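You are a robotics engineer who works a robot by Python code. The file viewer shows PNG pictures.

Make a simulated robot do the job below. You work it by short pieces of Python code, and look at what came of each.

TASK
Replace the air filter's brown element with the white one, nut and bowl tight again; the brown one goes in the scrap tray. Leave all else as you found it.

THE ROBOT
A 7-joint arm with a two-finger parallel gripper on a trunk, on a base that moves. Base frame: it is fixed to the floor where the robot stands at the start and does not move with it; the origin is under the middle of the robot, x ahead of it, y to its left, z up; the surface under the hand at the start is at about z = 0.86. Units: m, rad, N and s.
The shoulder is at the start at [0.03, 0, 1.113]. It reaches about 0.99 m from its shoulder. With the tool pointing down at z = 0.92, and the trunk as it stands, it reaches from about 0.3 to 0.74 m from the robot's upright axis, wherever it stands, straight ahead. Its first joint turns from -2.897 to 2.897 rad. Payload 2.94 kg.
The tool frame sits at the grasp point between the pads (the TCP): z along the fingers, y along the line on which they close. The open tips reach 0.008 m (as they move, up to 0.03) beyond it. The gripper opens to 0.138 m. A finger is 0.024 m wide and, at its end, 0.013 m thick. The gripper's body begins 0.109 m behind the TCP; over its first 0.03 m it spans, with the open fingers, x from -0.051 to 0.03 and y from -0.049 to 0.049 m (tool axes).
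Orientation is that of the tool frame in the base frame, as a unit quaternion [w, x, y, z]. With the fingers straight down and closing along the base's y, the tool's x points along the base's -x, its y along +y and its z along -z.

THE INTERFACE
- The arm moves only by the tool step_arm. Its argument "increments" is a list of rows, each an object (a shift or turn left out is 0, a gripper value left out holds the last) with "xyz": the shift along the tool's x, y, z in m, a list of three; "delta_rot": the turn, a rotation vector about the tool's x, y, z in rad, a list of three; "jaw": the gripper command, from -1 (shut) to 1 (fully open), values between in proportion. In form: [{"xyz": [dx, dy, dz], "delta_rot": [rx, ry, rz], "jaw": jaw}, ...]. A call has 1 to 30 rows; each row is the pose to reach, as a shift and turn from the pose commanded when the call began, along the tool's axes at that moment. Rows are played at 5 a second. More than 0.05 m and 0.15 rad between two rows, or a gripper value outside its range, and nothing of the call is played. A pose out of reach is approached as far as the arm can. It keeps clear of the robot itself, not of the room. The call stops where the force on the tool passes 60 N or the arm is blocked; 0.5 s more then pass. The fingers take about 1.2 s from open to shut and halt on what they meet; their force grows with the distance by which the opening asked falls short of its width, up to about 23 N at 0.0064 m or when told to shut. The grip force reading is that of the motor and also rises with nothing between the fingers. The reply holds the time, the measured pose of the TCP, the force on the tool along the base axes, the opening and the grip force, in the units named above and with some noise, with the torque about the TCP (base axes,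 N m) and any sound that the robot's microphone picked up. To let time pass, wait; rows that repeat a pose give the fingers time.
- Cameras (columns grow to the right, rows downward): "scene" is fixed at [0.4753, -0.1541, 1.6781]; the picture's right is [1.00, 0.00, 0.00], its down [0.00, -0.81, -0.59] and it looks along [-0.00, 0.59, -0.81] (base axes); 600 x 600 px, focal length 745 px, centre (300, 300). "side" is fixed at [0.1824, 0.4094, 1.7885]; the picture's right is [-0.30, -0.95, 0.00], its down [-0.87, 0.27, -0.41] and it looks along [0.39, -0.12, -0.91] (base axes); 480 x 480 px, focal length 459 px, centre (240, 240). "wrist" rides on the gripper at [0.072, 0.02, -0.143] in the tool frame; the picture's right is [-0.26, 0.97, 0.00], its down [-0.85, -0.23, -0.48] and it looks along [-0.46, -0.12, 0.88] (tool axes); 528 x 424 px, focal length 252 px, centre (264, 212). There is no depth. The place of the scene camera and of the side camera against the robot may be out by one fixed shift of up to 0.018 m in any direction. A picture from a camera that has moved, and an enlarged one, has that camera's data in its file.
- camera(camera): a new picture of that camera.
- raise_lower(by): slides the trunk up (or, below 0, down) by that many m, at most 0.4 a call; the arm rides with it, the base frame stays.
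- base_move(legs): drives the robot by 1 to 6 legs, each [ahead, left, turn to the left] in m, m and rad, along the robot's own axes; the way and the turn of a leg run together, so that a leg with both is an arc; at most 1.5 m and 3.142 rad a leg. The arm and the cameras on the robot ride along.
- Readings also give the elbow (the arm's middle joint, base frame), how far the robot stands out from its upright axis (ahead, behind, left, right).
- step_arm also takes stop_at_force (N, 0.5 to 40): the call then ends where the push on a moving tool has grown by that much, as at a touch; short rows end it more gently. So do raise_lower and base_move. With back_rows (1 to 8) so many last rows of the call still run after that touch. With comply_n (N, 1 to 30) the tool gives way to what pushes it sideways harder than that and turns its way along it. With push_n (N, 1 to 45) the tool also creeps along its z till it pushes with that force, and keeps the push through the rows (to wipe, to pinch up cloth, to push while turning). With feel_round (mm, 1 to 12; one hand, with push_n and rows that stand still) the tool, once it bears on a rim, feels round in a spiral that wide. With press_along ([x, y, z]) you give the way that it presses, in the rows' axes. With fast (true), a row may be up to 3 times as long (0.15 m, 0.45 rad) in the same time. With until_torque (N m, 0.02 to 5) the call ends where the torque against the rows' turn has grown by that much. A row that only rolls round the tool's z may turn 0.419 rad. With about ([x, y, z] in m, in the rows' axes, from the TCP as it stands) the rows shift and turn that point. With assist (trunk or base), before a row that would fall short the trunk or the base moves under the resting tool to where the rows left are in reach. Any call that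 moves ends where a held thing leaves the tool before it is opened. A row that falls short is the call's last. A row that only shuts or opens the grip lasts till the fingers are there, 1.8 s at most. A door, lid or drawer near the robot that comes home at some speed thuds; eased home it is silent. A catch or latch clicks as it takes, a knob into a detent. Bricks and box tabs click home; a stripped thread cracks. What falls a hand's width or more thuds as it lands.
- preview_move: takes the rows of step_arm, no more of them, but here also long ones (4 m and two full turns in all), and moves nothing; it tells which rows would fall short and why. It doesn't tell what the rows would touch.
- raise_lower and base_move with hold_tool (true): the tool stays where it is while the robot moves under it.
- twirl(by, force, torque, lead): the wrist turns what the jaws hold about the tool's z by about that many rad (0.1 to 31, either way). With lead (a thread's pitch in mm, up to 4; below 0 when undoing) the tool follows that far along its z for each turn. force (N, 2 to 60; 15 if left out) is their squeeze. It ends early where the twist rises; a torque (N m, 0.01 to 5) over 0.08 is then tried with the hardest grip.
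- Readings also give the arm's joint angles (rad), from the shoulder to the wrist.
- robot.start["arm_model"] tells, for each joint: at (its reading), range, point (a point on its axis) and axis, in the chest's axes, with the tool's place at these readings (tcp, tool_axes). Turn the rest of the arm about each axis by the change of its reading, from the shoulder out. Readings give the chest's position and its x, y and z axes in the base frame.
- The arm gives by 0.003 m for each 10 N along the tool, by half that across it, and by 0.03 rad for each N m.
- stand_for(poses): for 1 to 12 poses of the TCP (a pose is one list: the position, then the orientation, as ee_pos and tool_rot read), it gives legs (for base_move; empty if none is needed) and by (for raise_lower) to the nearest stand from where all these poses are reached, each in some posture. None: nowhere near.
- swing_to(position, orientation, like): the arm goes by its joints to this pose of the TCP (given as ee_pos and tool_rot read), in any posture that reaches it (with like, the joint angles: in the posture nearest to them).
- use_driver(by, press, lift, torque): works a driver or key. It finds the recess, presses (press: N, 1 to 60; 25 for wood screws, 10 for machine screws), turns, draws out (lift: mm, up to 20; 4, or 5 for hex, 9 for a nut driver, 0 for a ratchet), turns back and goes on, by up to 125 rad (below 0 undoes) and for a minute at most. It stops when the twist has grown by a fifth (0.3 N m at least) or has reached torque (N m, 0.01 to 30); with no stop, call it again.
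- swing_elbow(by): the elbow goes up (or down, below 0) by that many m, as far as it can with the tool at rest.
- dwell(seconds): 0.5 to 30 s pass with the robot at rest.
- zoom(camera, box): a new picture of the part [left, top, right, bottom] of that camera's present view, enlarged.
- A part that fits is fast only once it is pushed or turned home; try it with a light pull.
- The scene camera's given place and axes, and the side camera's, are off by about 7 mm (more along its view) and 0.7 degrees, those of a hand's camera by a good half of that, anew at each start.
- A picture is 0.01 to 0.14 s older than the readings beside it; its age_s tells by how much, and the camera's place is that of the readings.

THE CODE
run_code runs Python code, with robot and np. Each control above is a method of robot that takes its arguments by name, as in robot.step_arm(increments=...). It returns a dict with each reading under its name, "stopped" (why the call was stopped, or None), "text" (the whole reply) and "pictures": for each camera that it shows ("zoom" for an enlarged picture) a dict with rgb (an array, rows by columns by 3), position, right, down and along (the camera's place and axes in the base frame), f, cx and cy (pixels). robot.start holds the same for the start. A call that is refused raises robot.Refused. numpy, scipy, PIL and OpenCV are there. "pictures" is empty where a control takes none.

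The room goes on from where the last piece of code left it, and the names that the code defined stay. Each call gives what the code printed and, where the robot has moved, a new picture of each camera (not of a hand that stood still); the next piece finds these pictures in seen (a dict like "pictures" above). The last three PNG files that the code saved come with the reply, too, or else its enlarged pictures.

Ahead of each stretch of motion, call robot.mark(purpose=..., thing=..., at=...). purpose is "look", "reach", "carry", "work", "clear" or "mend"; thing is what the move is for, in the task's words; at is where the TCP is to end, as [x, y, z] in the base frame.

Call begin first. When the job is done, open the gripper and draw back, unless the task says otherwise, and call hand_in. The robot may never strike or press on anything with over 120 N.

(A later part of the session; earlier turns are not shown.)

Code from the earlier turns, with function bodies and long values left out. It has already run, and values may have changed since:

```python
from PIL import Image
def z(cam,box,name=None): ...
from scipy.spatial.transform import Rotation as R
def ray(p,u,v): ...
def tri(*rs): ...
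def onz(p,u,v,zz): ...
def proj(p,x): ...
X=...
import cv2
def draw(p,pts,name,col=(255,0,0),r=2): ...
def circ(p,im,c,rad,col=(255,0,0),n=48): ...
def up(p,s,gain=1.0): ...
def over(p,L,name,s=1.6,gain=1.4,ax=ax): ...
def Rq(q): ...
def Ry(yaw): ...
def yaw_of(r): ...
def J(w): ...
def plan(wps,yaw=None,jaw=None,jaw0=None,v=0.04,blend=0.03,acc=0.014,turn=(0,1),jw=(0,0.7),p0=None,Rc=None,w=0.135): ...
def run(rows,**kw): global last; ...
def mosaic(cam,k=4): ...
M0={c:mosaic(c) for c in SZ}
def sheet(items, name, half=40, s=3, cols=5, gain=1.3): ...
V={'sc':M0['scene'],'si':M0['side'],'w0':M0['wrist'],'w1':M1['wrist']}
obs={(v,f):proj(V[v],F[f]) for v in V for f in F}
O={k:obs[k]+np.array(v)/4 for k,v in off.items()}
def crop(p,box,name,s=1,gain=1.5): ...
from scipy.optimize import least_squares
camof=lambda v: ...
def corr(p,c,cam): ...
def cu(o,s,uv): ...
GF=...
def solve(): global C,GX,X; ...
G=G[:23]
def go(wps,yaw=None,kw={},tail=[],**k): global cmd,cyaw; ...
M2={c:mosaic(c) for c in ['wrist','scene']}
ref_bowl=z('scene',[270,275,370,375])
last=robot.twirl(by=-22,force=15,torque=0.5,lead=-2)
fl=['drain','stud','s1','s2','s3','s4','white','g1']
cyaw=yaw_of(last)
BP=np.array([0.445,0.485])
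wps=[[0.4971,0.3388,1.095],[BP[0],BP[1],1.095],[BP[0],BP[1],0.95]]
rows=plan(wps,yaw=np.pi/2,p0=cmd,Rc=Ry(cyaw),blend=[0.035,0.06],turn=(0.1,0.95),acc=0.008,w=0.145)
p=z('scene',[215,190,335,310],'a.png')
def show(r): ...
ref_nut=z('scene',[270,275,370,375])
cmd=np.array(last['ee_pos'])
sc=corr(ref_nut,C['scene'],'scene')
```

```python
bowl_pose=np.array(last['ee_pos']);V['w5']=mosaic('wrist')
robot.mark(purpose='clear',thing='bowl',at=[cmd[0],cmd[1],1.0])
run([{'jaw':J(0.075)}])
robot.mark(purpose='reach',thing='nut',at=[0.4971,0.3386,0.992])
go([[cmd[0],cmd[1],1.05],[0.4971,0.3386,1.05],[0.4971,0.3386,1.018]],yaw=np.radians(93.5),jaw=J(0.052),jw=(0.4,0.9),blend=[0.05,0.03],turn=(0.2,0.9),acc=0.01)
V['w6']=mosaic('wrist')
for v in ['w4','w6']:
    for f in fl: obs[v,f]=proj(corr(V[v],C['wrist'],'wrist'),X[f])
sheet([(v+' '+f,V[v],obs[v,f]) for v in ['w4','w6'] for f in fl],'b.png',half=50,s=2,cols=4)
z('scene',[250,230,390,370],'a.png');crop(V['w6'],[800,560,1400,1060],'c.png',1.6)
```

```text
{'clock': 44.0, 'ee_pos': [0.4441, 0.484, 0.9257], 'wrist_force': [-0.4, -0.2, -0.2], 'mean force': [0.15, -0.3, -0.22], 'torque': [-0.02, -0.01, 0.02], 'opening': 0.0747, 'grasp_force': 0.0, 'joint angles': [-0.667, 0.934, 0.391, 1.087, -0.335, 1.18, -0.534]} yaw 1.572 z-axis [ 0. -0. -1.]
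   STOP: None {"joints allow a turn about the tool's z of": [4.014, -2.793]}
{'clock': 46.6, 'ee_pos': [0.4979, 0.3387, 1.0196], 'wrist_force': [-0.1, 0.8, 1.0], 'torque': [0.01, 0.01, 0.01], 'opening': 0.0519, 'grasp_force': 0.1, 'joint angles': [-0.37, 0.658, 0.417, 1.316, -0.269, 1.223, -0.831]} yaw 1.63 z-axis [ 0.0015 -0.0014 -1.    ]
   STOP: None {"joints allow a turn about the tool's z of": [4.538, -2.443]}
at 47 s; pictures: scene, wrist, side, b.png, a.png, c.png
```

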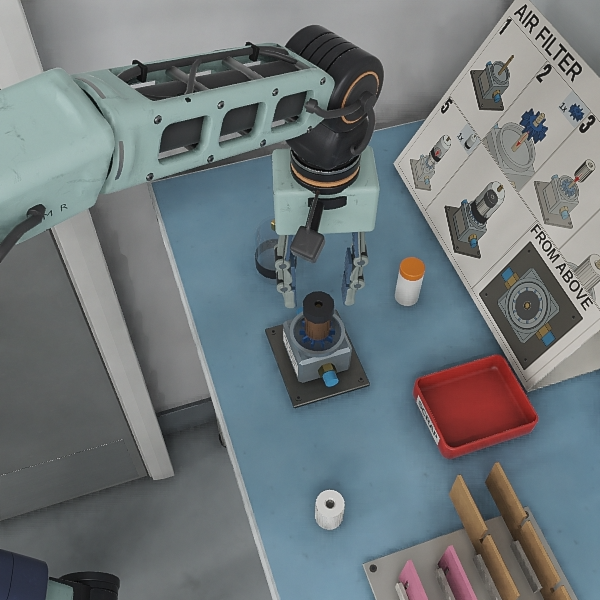

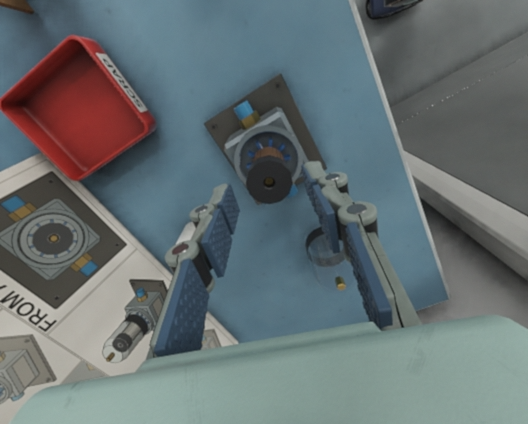

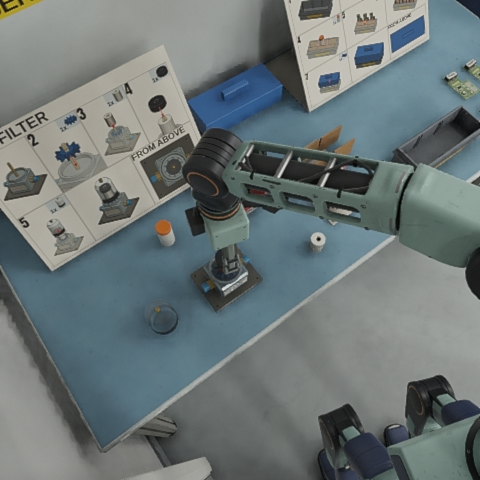

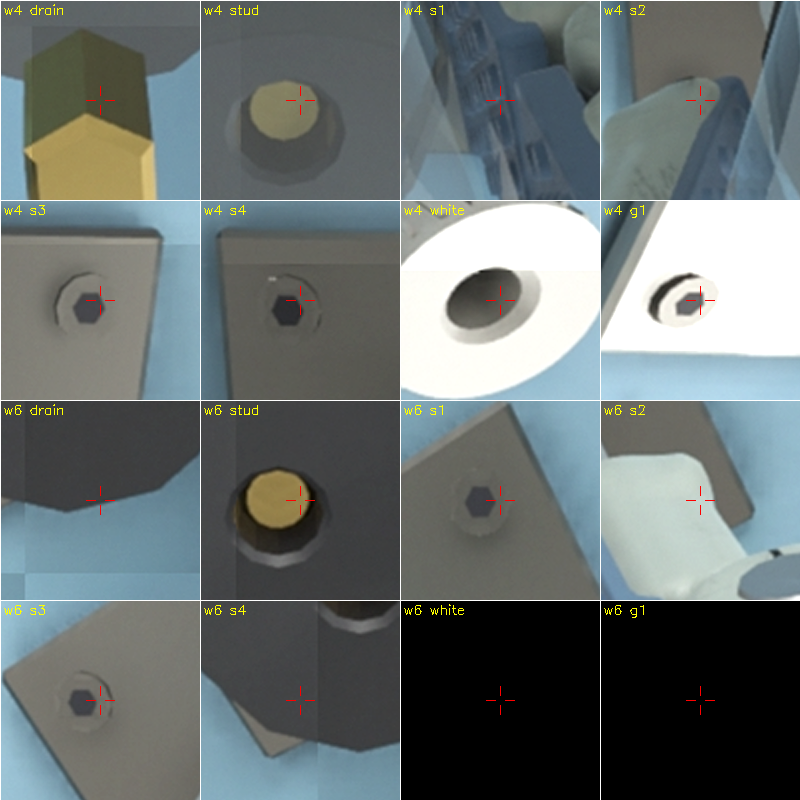

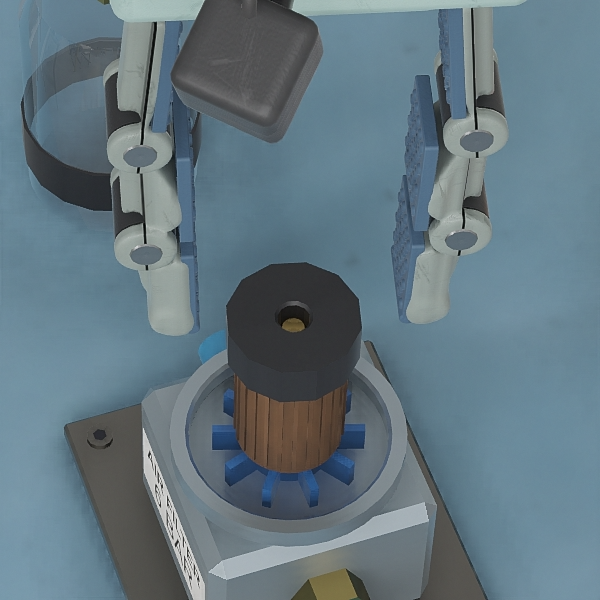

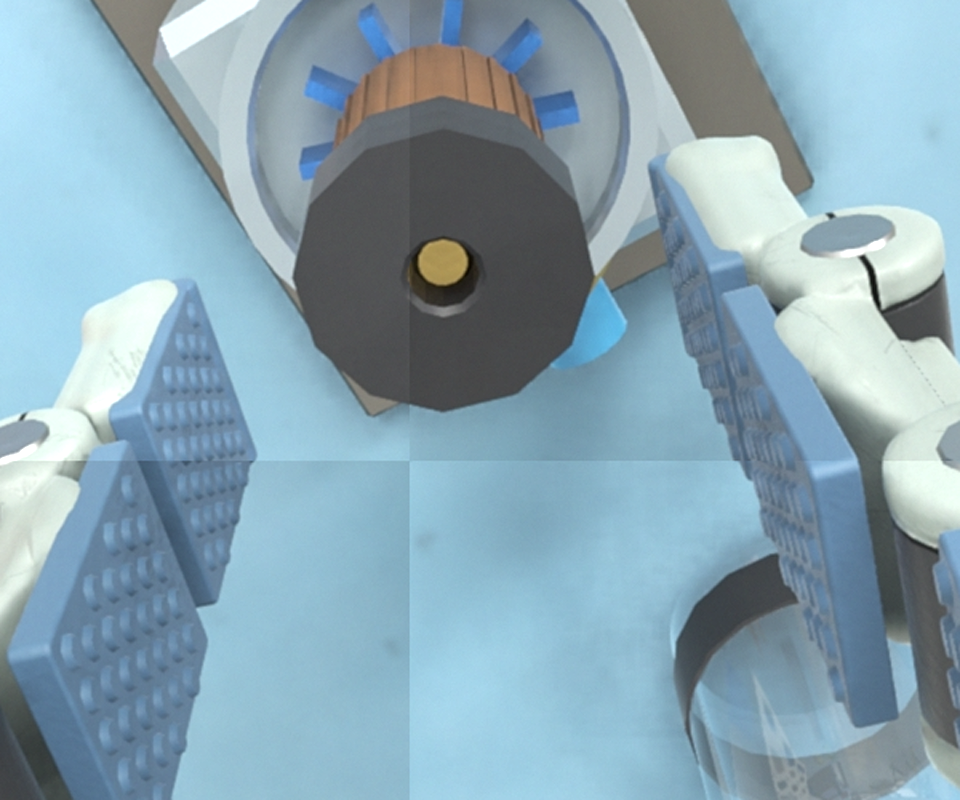

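```python
V['sc6']=mosaic('scene');V['sc2']=M2['scene']
off={('w2','drain'):(-21,-14),('w2','stud'):(-19,-12),('w2','s2'):(-13,-6),('w2','s4'):(-16,-8),('w2','white'):(-8,-9),('w2','g1'):(-8,-7),
('w3','stud'):(-34,4),('w3','s1'):(-24,7),('w3','s3'):(-22,6),
('w4','stud'):(-16,10),('w4','s3'):(-11,8),('w4','s4'):(-13,10),('w4','white'):(-10,4),('w4','g1'):(-10,4),
('w6','stud'):(-22,-1),('w6','s1'):(-20,1),('w6','s3'):(-17,2)}
O.update({k:obs[k]+np.array(v)/2 for k,v in off.items()})
for f,sx,a,b in [('tip6',1,(192,282),(650,166)),('back6',1,(134,411),(715,262))]:
    G.append(('w6',f,sx,-1,cu((800,560),1.6,a),1.5));G.append(('w6',f,sx,1,cu((800,560),1.6,b),1.5))
G.append(('w6','tip6',-1,-1,cu((800,560),1.6,(257,454)),1.5));G.append(('w6','back6',-1,-1,cu((800,560),1.6,(215,602)),1.5));G.append(('w6','lo6',1,1,cu((800,560),1.6,(847,234)),1.5))
for f,sy,a in [('up6',1,(140,156)),('lo6',1,(146,254)),('up6',-1,(476,141)),('lo6',-1,(461,240))]:
    G.append(('sc6',f,1,sy,cu((250,230),600/140,a)*4,1))
GF.update({'lo6':[.012,.04,-.003],'up6':[.013,.04,-.045],'tip6':[.012,.026,.03],'back6':[.012,.027,-.002]})
stn={'sc':'w0','si':'w0','sc1':'w1','si1':'w1','sc2':'w2','sc6':'w6'}
ws=['w0','w1','w2','w3','w4','w6']
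Bn=R.from_matrix(np.mean([Rq(V[v]['rot']).inv().as_matrix()@np.array([V[v]['right'],V[v]['down'],V[v]['along']]).T for v in ws],0));pn=np.array([0.072,0.02,-0.143])
def mk(p,pos,B):
    q=dict(p);q['position']=pos;q['right'],q['down'],q['along']=B.as_matrix().T;return q
def solve2():
    global C,X,GX,T,WT
    fs=sorted({f for v,f in O});gs=list(GF);n1=18+3*len(fs);n2=n1+3*len(gs)
    x0=np.r_[np.zeros(18),np.ravel([X[f] for f in fs]),np.ravel([GF[g] for g in gs]),np.zeros(6*len(ws))]
    def un(x): return {'scene':x[:6],'side':x[6:12],'wrist':x[12:18]},dict(zip(fs,x[18:n1].reshape(-1,3))),dict(zip(gs,x[n1:n2].reshape(-1,3))),dict(zip(ws,x[n2:].reshape(-1,6)))
    def res(x):
        C,X,GX,T=un(x);r=[]
        TP={v:(V[v]['ee']+T[v][:3],R.from_rotvec(T[v][3:])*Rq(V[v]['rot'])) for v in ws}
        pm=pn+Bn.apply(C['wrist'][:3]);Bm=Bn*R.from_rotvec(C['wrist'][3:])
        W={v:corr(V[v],C[camof(v)],0) for v in stn};W.update({v:mk(V[v],TP[v][0]+TP[v][1].apply(pm),TP[v][1]*Bm) for v in ws})
        for (v,f),uv in O.items(): r+=list((proj(W[v],X[f])-uv)/0.8)
        for v,f,sx,sy,uv,sg in G:
            t=TP[stn.get(v,v)];r+=list((proj(W[v],t[0]+t[1].apply(GX[f]*[sx,sy,1]))-uv)/sg)
        for c in C: r+=list(C[c][:3]/(0.004 if c=='wrist' else 0.012))+list(C[c][3:]/(0.007 if c=='wrist' else 0.012))
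        for v in ws: r+=list(T[v][:3]/0.0006)+list(T[v][3:]/0.002)
        cen=(X['s1']+X['s2']+X['s3']+X['s4'])/4
        r+=list((X['drain']-cen)[:2]/0.0004)+list((X['stud']-cen)[:2]/0.0002)+[(X[s][2]-cen[2])/0.0002 for s in['s1','s2','s3','s4']]
        r+=[(GX['lo0'][0]-GX['lo1'][0])/.0002,(GX['up0'][0]-GX['up1'][0])/.0002,(GX['lo6'][0]-GX['lo1'][0])/.0002,(GX['lo0'][1]-GX['lo1'][1]-(0.1384-0.0846)/2)/.0004,(GX['lo6'][1]-GX['lo1'][1]-(0.0519-0.0846)/2)/.0004,(GX['lo0'][2]+GX['tip1'][2]-GX['lo1'][2]-0.008)/.001]
        r+=list(((GX['lo0']-GX['up0'])-(GX['lo1']-GX['up1']))/.0005)
        for g in ['up','tip','back']: r+=list(((GX['lo6']-GX[g+'6'])-(GX['lo1']-GX[g+'1']))/.0003)
        return np.array(r)
    s=least_squares(res,x0,x_scale=0.001);C,X,GX,T=un(s.x);sd=np.sqrt(np.diag(np.linalg.inv(s.jac.T@s.jac)));S=un(sd)
    print('rms',np.sqrt(np.mean(s.fun**2)),'max',np.abs(s.fun).max(),np.abs(s.fun).argmax(),len(O)*2)
    for A,B in zip((C,X,GX,T),S):
        for k in A: print(k,A[k].round(4),B[k].round(4))
    WT=(pn+Bn.apply(C['wrist'][:3]),Bn*R.from_rotvec(C['wrist'][3:]))
    for v in ws: print(v,'stud in tool',(R.from_rotvec(T[v][3:])*Rq(V[v]['rot'])).inv().apply(X['stud']-V[v]['ee']-T[v][:3]).round(4), 'cam-ee',(V[v]['position']-V[v]['ee']-Rq(V[v]['rot']).apply(pn)).round(4))
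np.set_printoptions(suppress=True)
solve2()
```

```text
rms 0.5635580392008209 max 2.9484744155793123 123 88
scene [-0.0038  0.005   0.0035 -0.0052  0.0063 -0.0001] [0.001  0.0016 0.0021 0.0019 0.0012 0.0013]
side [ 0.0048  0.004   0.0112  0.0002 -0.0023  0.005 ] [0.0015 0.0016 0.0026 0.0018 0.0017 0.0021]
wrist [-0.004   0.001   0.0013  0.004  -0.0029 -0.0019] [0.0002 0.0006 0.0011 0.0015 0.0011 0.001 ]
drain [0.4971 0.339  1.011 ] [0.0003 0.0003 0.0012]
g1 [0.5538 0.0745 0.8653] [0.0005 0.0007 0.0014]
s1 [0.4746 0.2775 0.8661] [0.0003 0.0003 0.0014]
s2 [0.4419 0.374  0.866 ] [0.0004 0.0004 0.0014]
s3 [0.5522 0.3038 0.866 ] [0.0003 0.0003 0.0014]
s4 [0.5197 0.4003 0.8661] [0.0003 0.0004 0.0014]
stud [0.4972 0.339  0.9725] [0.0003 0.0003 0.0012]
white [0.5083 0.1329 0.898 ] [0.0004 0.0005 0.0013]
lo1 [ 0.0126  0.0562 -0.0085] [0.0003 0.0002 0.0013]
up1 [ 0.0132  0.0568 -0.0498] [0.0003 0.0002 0.0012]
tip1 [0.0117 0.0422 0.0258] [0.0001 0.0002 0.0011]
back1 [ 0.0118  0.0439 -0.0055] [0.0001 0.0002 0.0011]
lo0 [ 0.0125  0.0833 -0.0265] [0.0003 0.0003 0.0012]
up0 [ 0.0131  0.0836 -0.0682] [0.0004 0.0005 0.0012]
lo6 [ 0.0125  0.0401 -0.0052] [0.0003 0.0002 0.0013]
up6 [ 0.0132  0.0408 -0.0464] [0.0004 0.0002 0.0013]
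tip6 [0.0115 0.0263 0.0292] [0.0002 0.0002 0.0011]
back6 [ 0.0117  0.0282 -0.0022] [0.0002 0.0002 0.0011]
w0 [ 0.0003 -0.0003  0.0001  0.0009  0.0007  0.0003] [0.0004 0.0005 0.0005 0.0014 0.0014 0.0012]
w1 [ 0.0001  0.     -0.0001  0.0003 -0.0017 -0.0024] [0.0003 0.0003 0.0004 0.0012 0.0012 0.0012]
w2 [-0.0007  0.0005  0.0003 -0.0003  0.0005  0.0006] [0.0003 0.0003 0.0004 0.0012 0.0013 0.0012]
w3 [ 0.0006  0.      0.0005 -0.001  -0.0013 -0.    ] [0.0003 0.0004 0.0005 0.0017 0.0015 0.0017]
w4 [ 0.0002 -0.0004 -0.0007 -0.0004  0.0005  0.0005] [0.0003 0.0003 0.0004 0.0013 0.0016 0.0012]
w6 [-0.0005  0.0001 -0.0001  0.0006  0.0004  0.0001] [0.0003 0.0004 0.0005 0.0016 0.0014 0.0017]
w0 stud in tool [-0.0917  0.2246  0.2049] cam-ee [ 0.0002 -0.0014  0.0012]
w1 stud in tool [-0.0002  0.0024  0.093 ] cam-ee [ 0.0005 -0.0003  0.0006]
w2 stud in tool [-0.0003  0.0001  0.0096] cam-ee [-0.0012  0.0012  0.0001]
w3 stud in tool [-0.0002  0.0003  0.0138] cam-ee [ 0.0022 -0.0016  0.0012]
w4 stud in tool [-0.0001 -0.0001  0.0207] cam-ee [-0.0005 -0.0002 -0.0001]
w6 stud in tool [-0.0002  0.0003  0.047 ] cam-ee [ 0.0006 -0.0011 -0.0006]
at 47 s; pictures: 261_zoom.png, 262_zoom.png, 263_zoom.png
```

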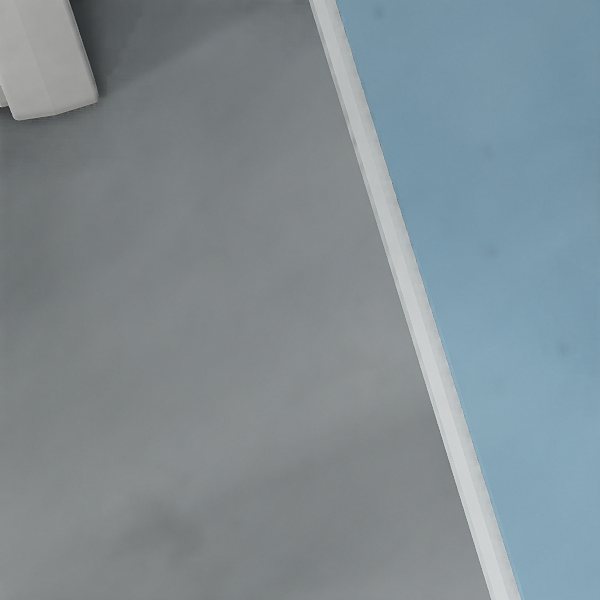

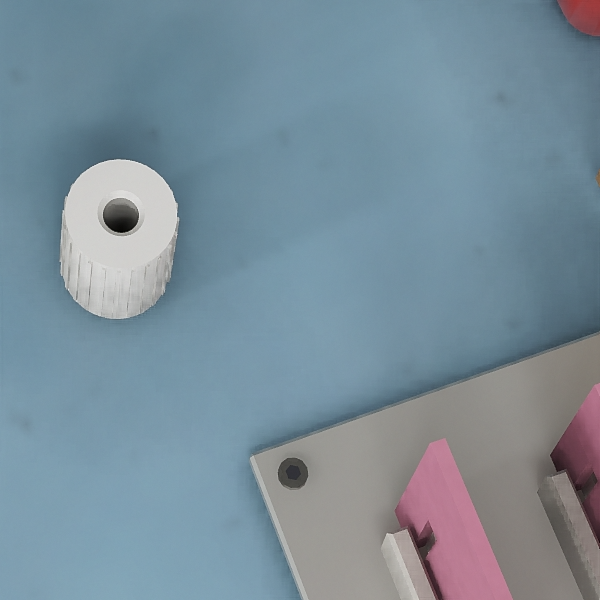

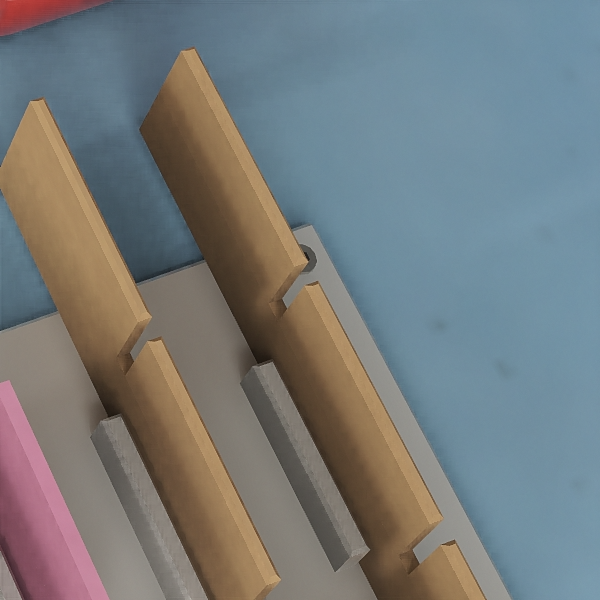

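```python
def show(r):
    print({k:r[k] for k in ['clock','ee_pos','wrist_force','mean force','torque','opening','grasp_force'] if k in r},'j7',r['joint angles'][6], 'yaw',round(yaw_of(r),3),'z-axis',Rq(r['tool_rot']).as_matrix()[:,2].round(4))
    ex={k:v for k,v in r.items() if k not in robot.start and k!='mean force' and not k.startswith('joints allow') and not k.startswith('stopped')}
    if r.get('stopped') or ex: print('   STOP:',r.get('stopped'),ex)
AX=X['stud'][:2].copy()
cmd=np.array([0.4973,0.3388,1.0192])
robot.mark(purpose='reach',thing='nut',at=[AX[0],AX[1],0.992])
go([[AX[0],AX[1],0.992]],v=0.015,acc=0.008)
run([{'jaw':-1}])
ref_nut_w=z('wrist',[204,120,336,226],'b.png')
robot.mark(purpose='work',thing='nut',at=[AX[0],AX[1],0.992])
run([{'delta_rot':[0,0,-0.02]},{'delta_rot':[0,0,-0.05]}])
p=z('scene',[270,275,370,375]);Image.fromarray(np.hstack([ref_nut['rgb'],p['rgb']])).save('a.png')
```

```text
{'clock': 47.7, 'ee_pos': [0.4984, 0.3416, 0.9927], 'wrist_force': [-0.2, 0.3, -0.1], 'torque': [0.04, 0.03, 0.03], 'opening': 0.0519, 'grasp_force': 0.0} j7 -0.822 yaw 1.63 z-axis [ 0.0015 -0.0014 -1.    ]
{'clock': 48.5, 'ee_pos': [0.4979, 0.3402, 0.9923], 'wrist_force': [-2.1, -2.9, 0.9], 'mean force': [-0.97, -0.24, 0.36], 'torque': [0.03, 0.04, -0.03], 'opening': 0.0357, 'grasp_force': 22.8} j7 -0.822 yaw 1.632 z-axis [-0.0041 -0.0044 -1.    ]
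{'clock': 49.2, 'ee_pos': [0.4979, 0.3402, 0.9923], 'wrist_force': [-2.9, -0.6, 0.3], 'torque': [0.01, -0.05, -0.16], 'opening': 0.0357, 'grasp_force': 22.8} j7 -0.86 yaw 1.674 z-axis [-0.0012 -0.0043 -1.    ]
at 49 s; pictures: scene, wrist, side, b.png, a.png
```

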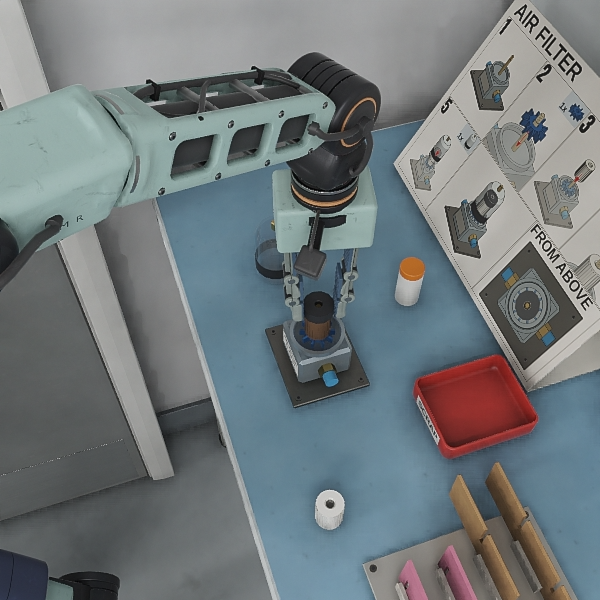

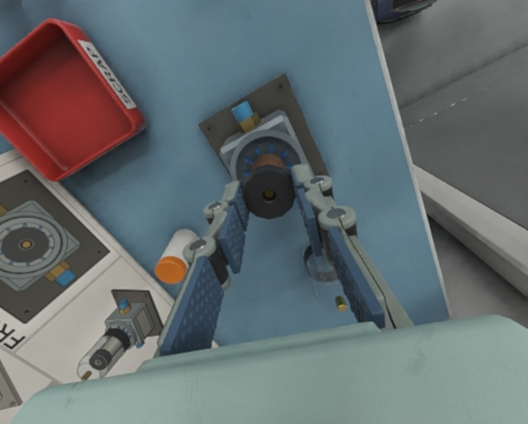

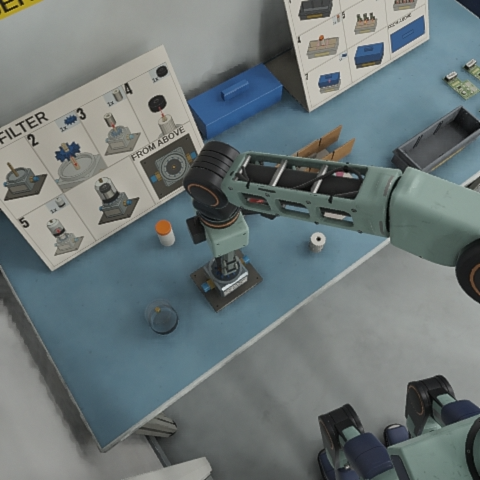

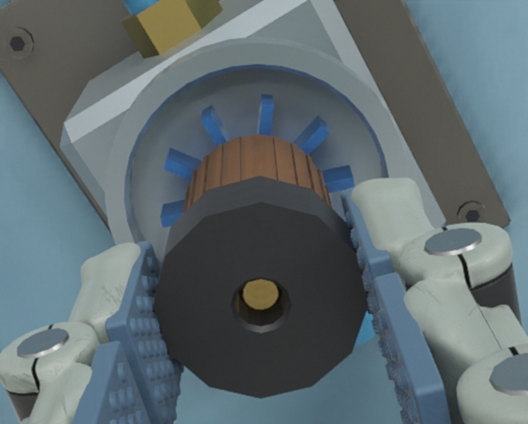

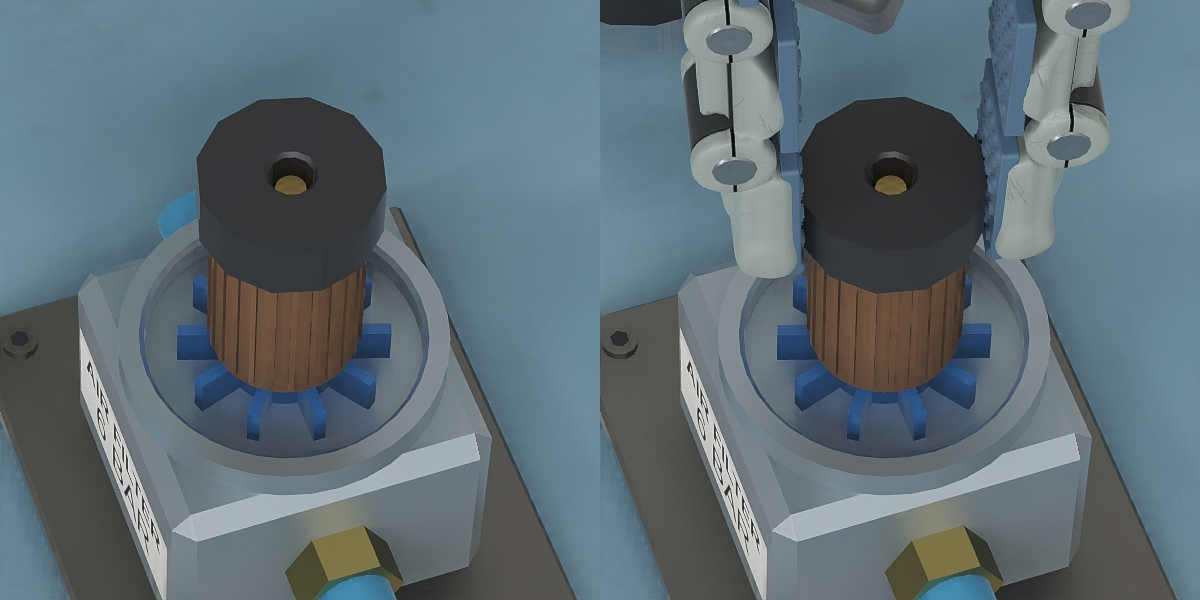

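```python
def wcam(p): return mk(p,WT[0],WT[1])
def wt(p,u,v,zt): return onz(wcam(p),u,v,zt)
def brass(p,near,rad=40):
    im=p['rgb'].astype(float);yy,xx=np.mgrid[:im.shape[0],:im.shape[1]]
    sc_=(im[...,0]-im[...,2])*((xx-near[0])**2+(yy-near[1])**2<rad**2);m=sc_>0.6*np.percentile(sc_[sc_>0],97)
    n,lab,st,ce=cv2.connectedComponentsWithStats(m.astype(np.uint8));i=1+st[1:,4].argmax();return ce[i]+0.5,st[i,4]
def stud_in_tool(name=None):
    p=z('wrist',[204,120,336,226],name);zt=last['ee_pos'][2]-X['stud'][2]
    uv,a=brass(p,proj(wcam(p),[0,0,zt]));t=wt(p,*uv,zt);print('stud px',uv.round(1),a,'tool',t.round(4),'base',Rq(last['tool_rot']).apply(t).round(4));return t
stud_in_tool('a.png')
```

```text
stud px [260.6 294.2] 821 tool [0.001  0.     0.0198] base [ 0.0001 -0.0011 -0.0198]
at 49 s; pictures: a.png
```

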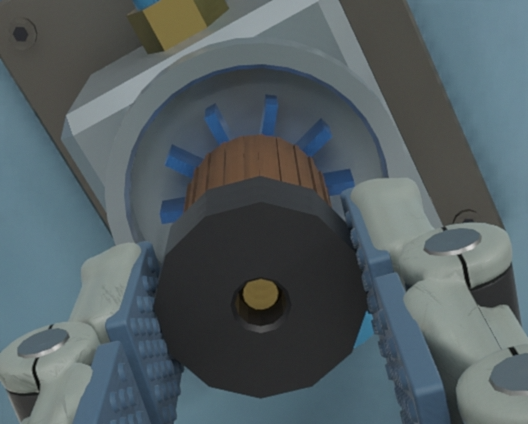

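```python
last=robot.twirl(by=-6.28,force=20,torque=0.5,lead=-1.25);show(last)
p=z('scene',[270,275,370,375]);Image.fromarray(np.hstack([ref_nut['rgb'],p['rgb']])).save('a.png')
stud_in_tool('b.png')
```

```text
{'clock': 65.7, 'ee_pos': [0.4971, 0.3373, 0.9942], 'wrist_force': [0.1, -0.2, 0.5], 'mean force': [-0.09, -0.24, -1.76], 'torque': [0.0, 0.01, 0.0], 'opening': 0.0536, 'grasp_force': 0.0} j7 -0.876 yaw 1.676 z-axis [-0.0052 -0.0088 -0.9999]
   STOP: None {'fingers rolled': -6.283, 'strokes': 4}
stud px [263.9 295.2] 721 tool [-0.0002  0.0003  0.0217] base [-0.0005 -0.     -0.0217]
at 66 s; pictures: scene, wrist, side, a.png, b.png
```

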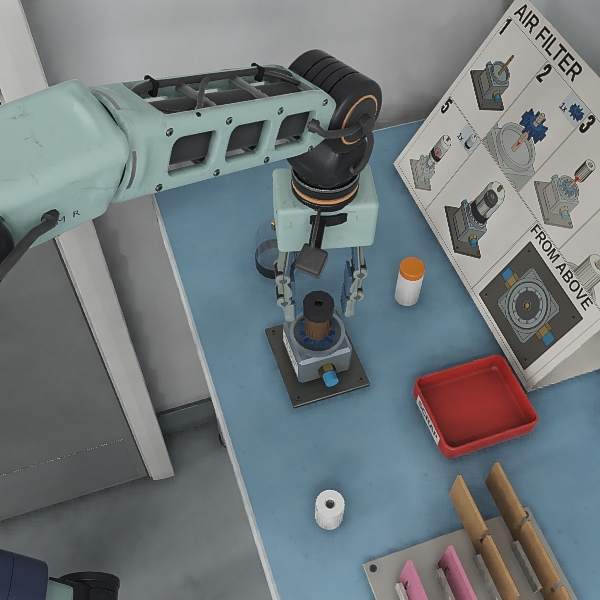

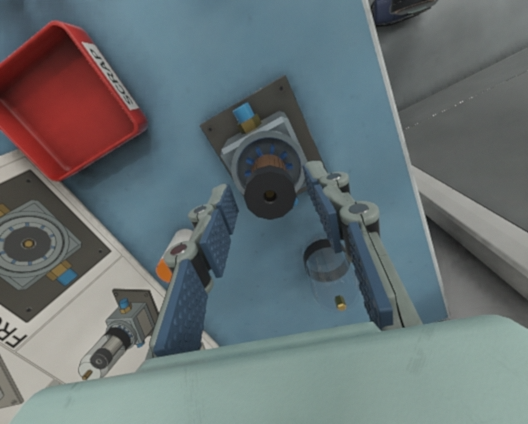

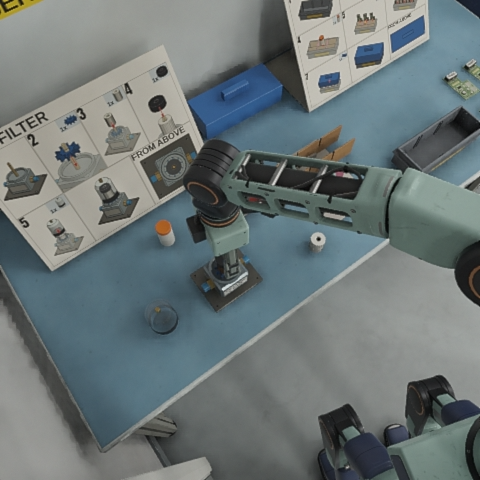

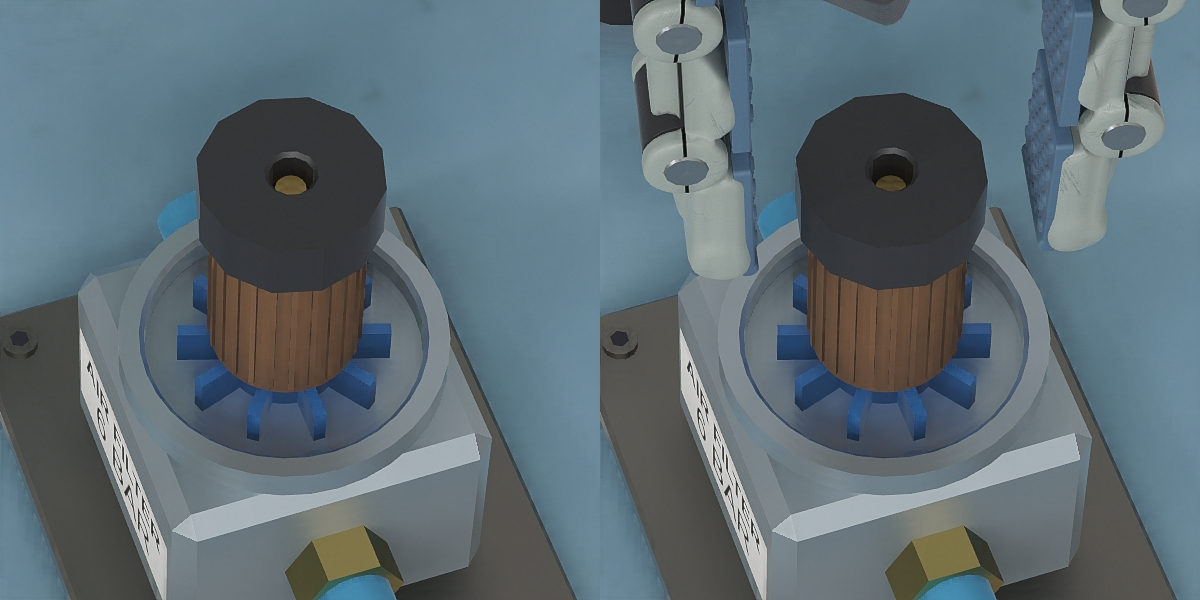

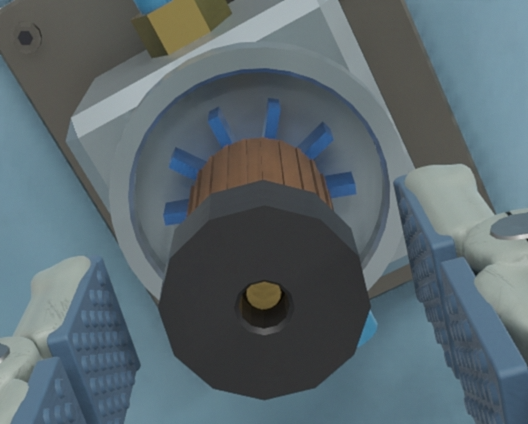

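```python
last=robot.twirl(by=-31,force=15,torque=0.3,lead=-1.25);show(last)
p=z('scene',[270,275,370,375]);Image.fromarray(np.hstack([ref_nut['rgb'],p['rgb']])).save('a.png')
nut_held_w=z('wrist',[204,120,336,226],'b.png')
```

```text
{'clock': 98.5, 'ee_pos': [0.4971, 0.3388, 1.0033], 'wrist_force': [0.4, 0.2, 0.2], 'torque': [0.01, 0.01, 0.0], 'opening': 0.0356, 'grasp_force': 22.9} j7 -2.8 yaw -2.499 z-axis [ 0.0063 -0.     -1.    ]
   STOP: it has come off its thread and is still held {'fingers rolled': -14.661, 'strokes': 6}
at 99 s; pictures: scene, wrist, side, a.png, b.png
```

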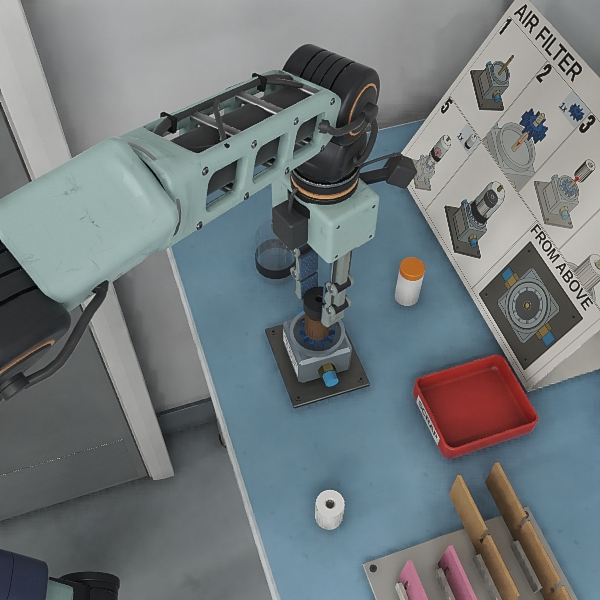

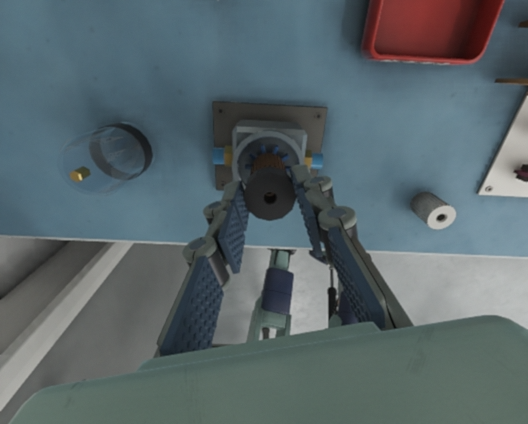

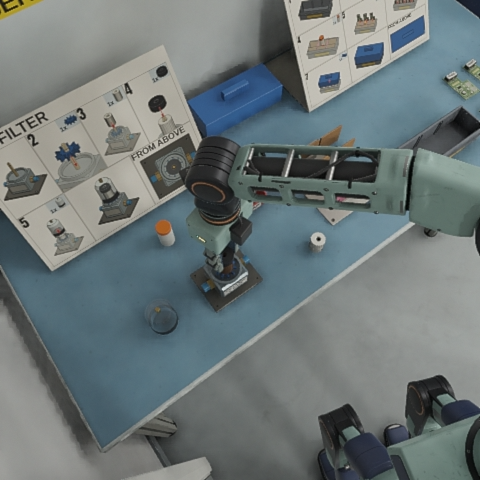

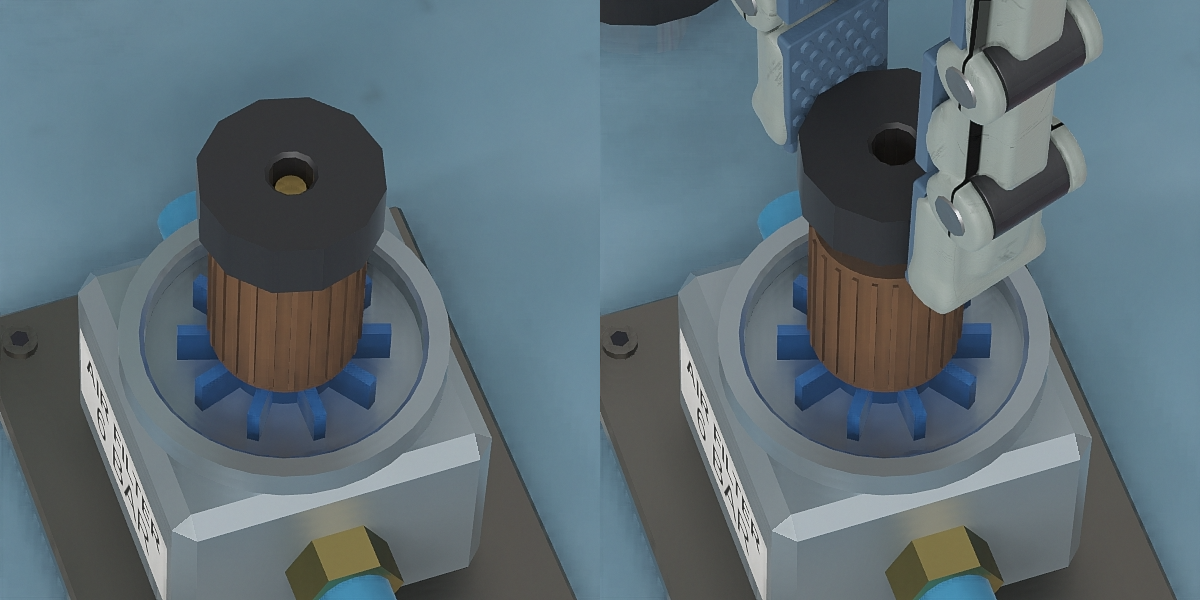

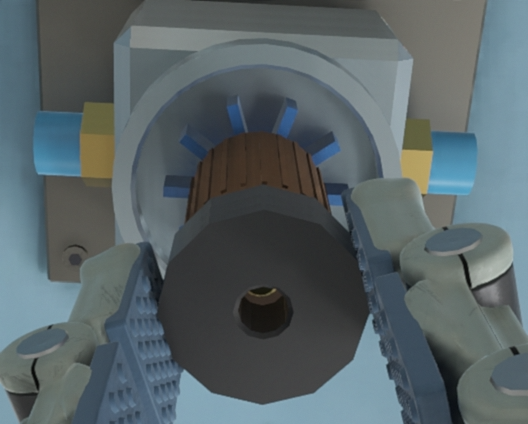

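```python
cmd=np.array(last['ee_pos']);cyaw=yaw_of(last)
NP=np.array([0.498,0.210])
robot.mark(purpose='carry',thing='nut',at=[NP[0],NP[1],0.891])
go([[cmd[0],cmd[1],1.045],[NP[0],NP[1],1.045],[NP[0],NP[1],0.902]],yaw=np.pi/2,blend=[0.025,0.06],turn=(0.06,0.95),acc=0.008,w=0.145)
go([[NP[0],NP[1],0.886]],v=0.003,acc=0.003,kw=dict(stop_at_force=3))
z('scene',[260,370,380,490],'a.png');z('scene',[270,275,370,375],'b.png');z('wrist',[204,120,336,226],'c.png')
```

```text
{'clock': 102.9, 'ee_pos': [0.5001, 0.2093, 0.9011], 'wrist_force': [0.2, -0.7, 0.6], 'torque': [-0.03, -0.01, 0.01], 'opening': 0.0356, 'grasp_force': 22.7} j7 -0.958 yaw 1.576 z-axis [ 0.0028 -0.0028 -1.    ]
{'clock': 104.7, 'ee_pos': [0.4993, 0.2098, 0.8892], 'wrist_force': [0.3, 0.2, 0.7], 'torque': [0.05, -0.01, -0.03], 'opening': 0.0356, 'grasp_force': 22.7} j7 -0.944 yaw 1.565 z-axis [ 0.0014 -0.0014 -1.    ]
   STOP: stopped in row 7: the force on the tool changed by as much as was asked; the commanded pose now lies on the row's line, as far along as the tool got {}
at 105 s; pictures: scene, wrist, side, a.png, b.png, c.png
```

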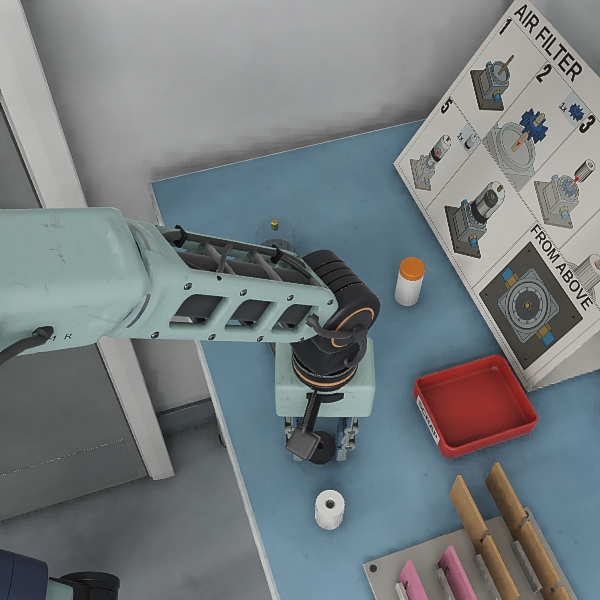

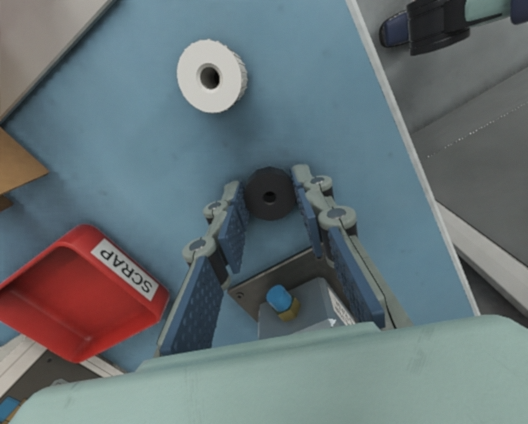

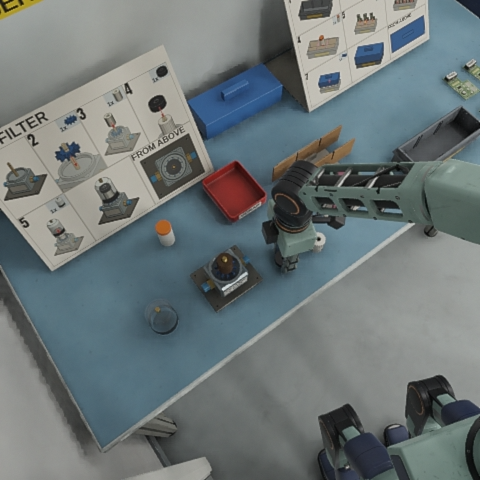

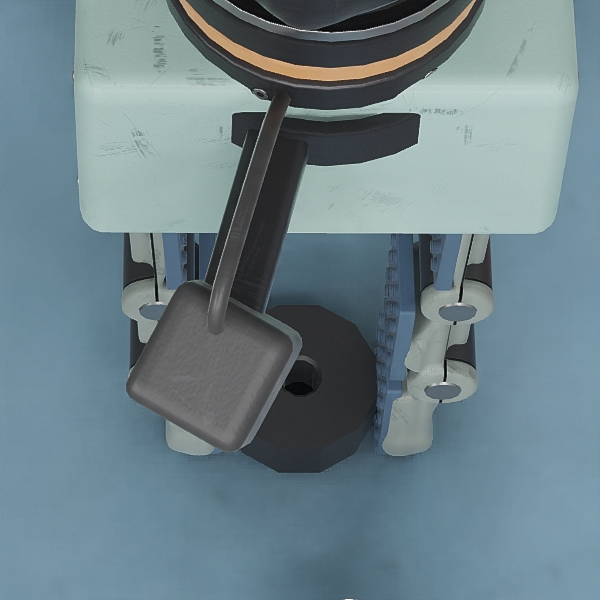

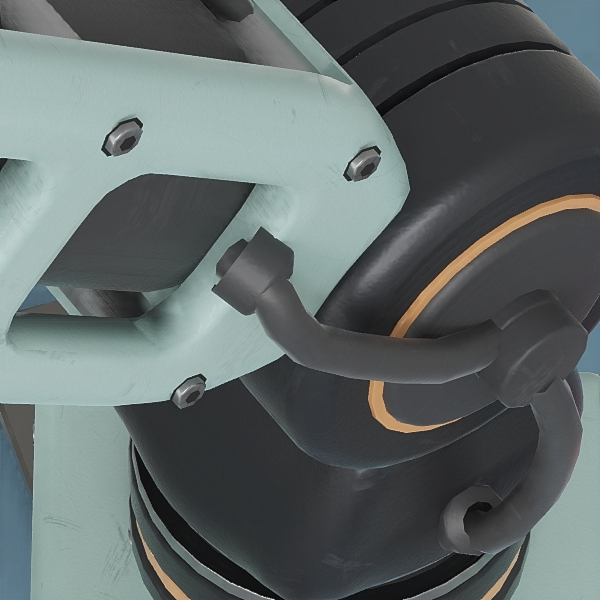

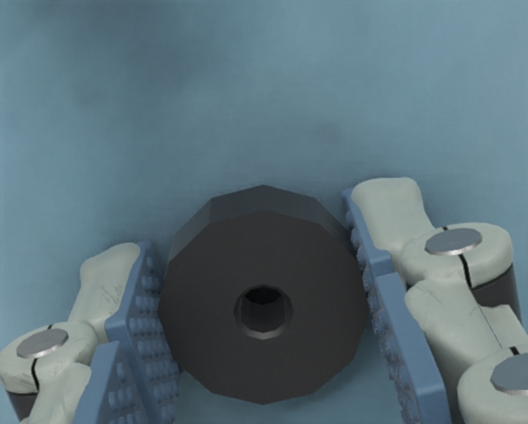

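```python
nut_pose=np.array(last['ee_pos']);nut_yaw=yaw_of(last);nut_table_w=z('wrist',[204,120,336,226]);V['w7']=mosaic('wrist')
robot.mark(purpose='clear',thing='nut',at=[cmd[0],cmd[1],0.96])
run([{'jaw':J(0.052)}])
robot.mark(purpose='reach',thing='brown element',at=[AX[0],AX[1],0.970])
cyaw=np.pi/2
go([[cmd[0],cmd[1],1.035],[AX[0],AX[1],1.035],[AX[0],AX[1],0.970]],blend=[0.06,0.035],acc=0.01)
stud_in_tool('b.png');z('scene',[270,275,370,375],'a.png')
sc=corr(M0['scene'],C['scene'],0);si=corr(M0['side'],C['side'],0)
for a,b in [((415,380),(232,221)),((500,355),(204,180)),((538,422),(236,160)),((448,452),(268,198))]:
    print(tri(ray(sc,a[0]*4,a[1]*4),ray(si,b[0]*4,b[1]*4)))
z('scene',[400,330,550,480],'c.png')
```

```text
{'clock': 105.3, 'ee_pos': [0.4992, 0.2099, 0.8892], 'wrist_force': [-0.2, -0.2, 0.6], 'mean force': [0.26, 0.01, 0.09], 'torque': [0.01, 0.04, -0.01], 'opening': 0.0518, 'grasp_force': 0.1} j7 -0.944 yaw 1.565 z-axis [ 0.0014 -0.0014 -1.    ]
{'clock': 108.0, 'ee_pos': [0.4964, 0.3385, 0.972], 'wrist_force': [-0.5, 0.4, 0.5], 'torque': [0.02, 0.0, 0.0], 'opening': 0.0518, 'grasp_force': 0.1} j7 -0.77 yaw 1.565 z-axis [ 0.0028 -0.0028 -1.    ]
stud px [265.4 339.9] 1947 tool [ 0.002   0.0007 -0.0005] base [-0.0007 -0.002   0.0005]
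(array([0.6133, 0.2918, 0.8819]), [0.0027, 0.0027])
(array([0.7212, 0.3218, 0.8938]), [0.0002, 0.0002])
(array([0.7546, 0.2361, 0.8854]), [0.0009, 0.0009])
(array([0.643 , 0.1984, 0.8816]), [0.0022, 0.0022])
at 108 s; pictures: scene, wrist, side, b.png, a.png, c.png
```

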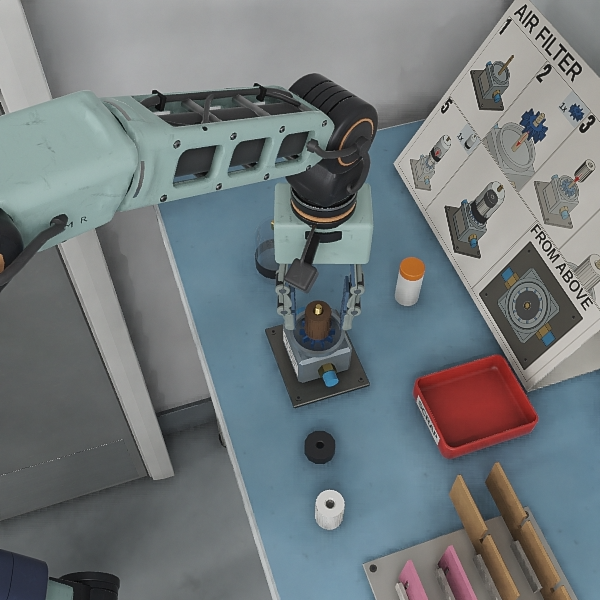

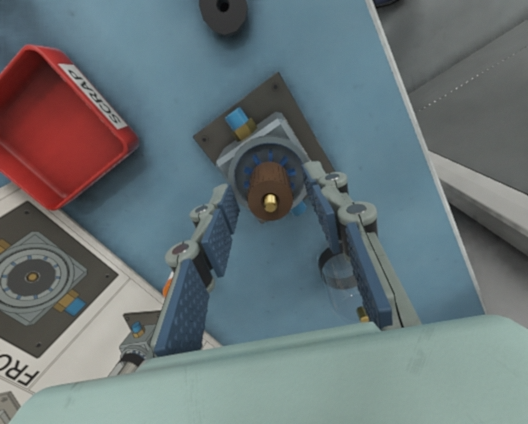

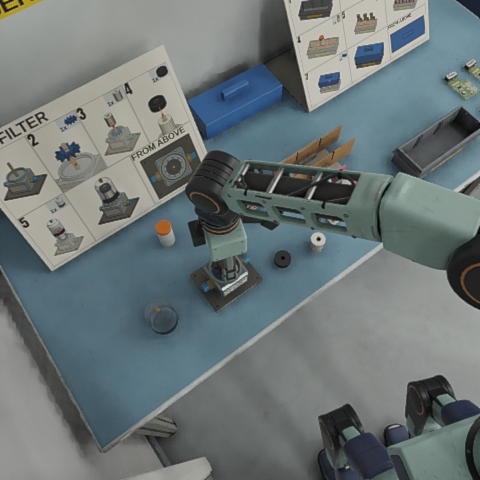

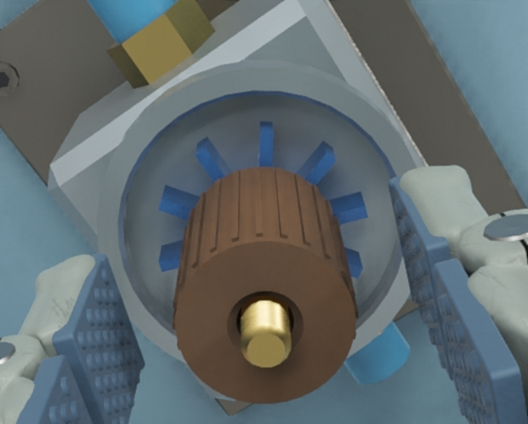

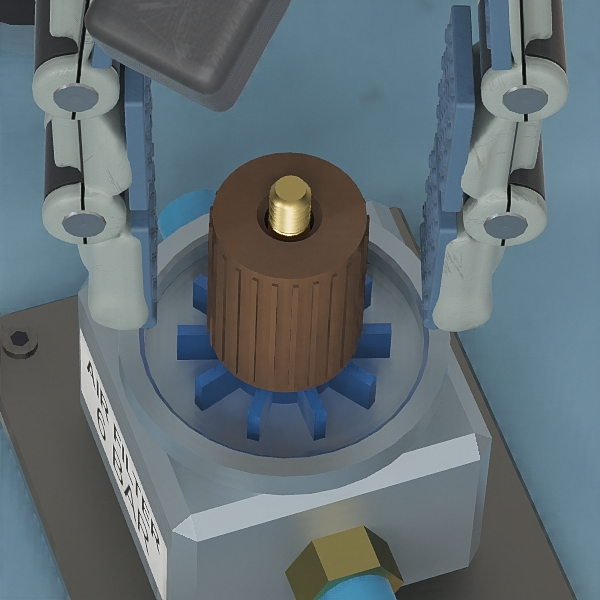

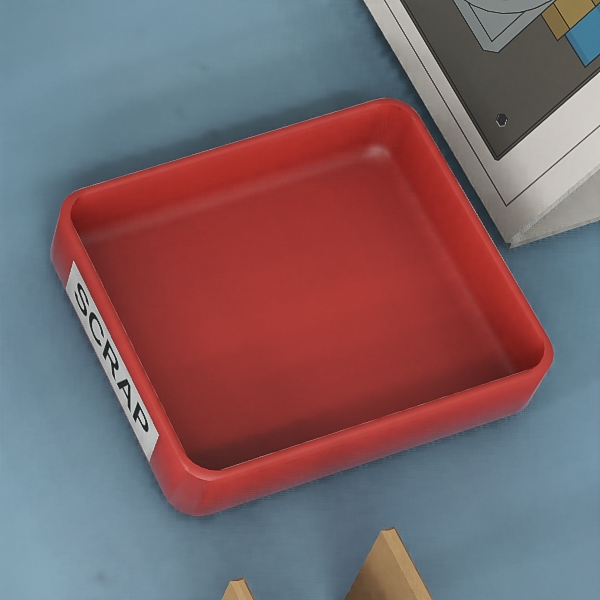

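```python
ref_el=z('scene',[270,275,370,375]);ref_el_w=z('wrist',[204,120,336,226]);print(wt(ref_el_w,266,350,-0.0005))
TP_=np.array([0.672,0.257])
cmd=np.array([0.4968,0.3387,0.9715])
wps=[[AX[0],AX[1],1.06],[TP_[0],TP_[1],1.06],[TP_[0],TP_[1],0.922]]
pv=robot.preview_move(increments=plan(wps+[[TP_[0],TP_[1],0.905]],p0=cmd,Rc=Ry(cyaw),blend=[0.028,0.07,0.001],acc=0.007))['text'];print(pv)
assert 'every row' in pv
run([{'jaw':J(0.026)}])
robot.mark(purpose='carry',thing='brown element',at=[TP_[0],TP_[1],0.911])
r=go(wps,blend=[0.028,0.07],acc=0.007)
if not r['stopped']: go([[TP_[0],TP_[1],0.903]],v=0.003,acc=0.003,kw=dict(stop_at_force=3))
z('scene',[400,330,550,480],'a.png');z('side',[185,235,265,315],'b.png');z('wrist',[204,120,336,226],'c.png')
```

```text
[ 0.00029057  0.00037686 -0.0005    ]
every row is in reach
{'clock': 109.2, 'ee_pos': [0.4966, 0.3383, 0.9722], 'wrist_force': [0.2, 0.4, -0.7], 'mean force': [0.23, -0.24, 0.05], 'torque': [0.0, 0.02, 0.0], 'opening': 0.0294, 'grasp_force': 11.1} j7 -0.77 yaw 1.565 z-axis [ 0.0028 -0.0028 -1.    ]
{'clock': 112.5, 'ee_pos': [0.6723, 0.2577, 0.922], 'wrist_force': [-0.1, -1.0, -0.8], 'torque': [0.01, -0.02, 0.01], 'opening': 0.0295, 'grasp_force': 11.0} j7 -1.094 yaw 1.567 z-axis [ 0.0071 -0.0014 -1.    ]
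{'clock': 114.4, 'ee_pos': [0.6724, 0.2574, 0.9118], 'wrist_force': [-0.9, -0.3, 0.3], 'torque': [-0.01, 0.0, -0.02], 'opening': 0.0295, 'grasp_force': 10.0} j7 -1.093 yaw 1.567 z-axis [ 0.0071 -0.0014 -1.    ]
   STOP: stopped in row 7: the force on the tool changed by as much as was asked; the commanded pose now lies on the row's line, as far along as the tool got {}
at 114 s; pictures: scene, wrist, side, a.png, b.png, c.png
```

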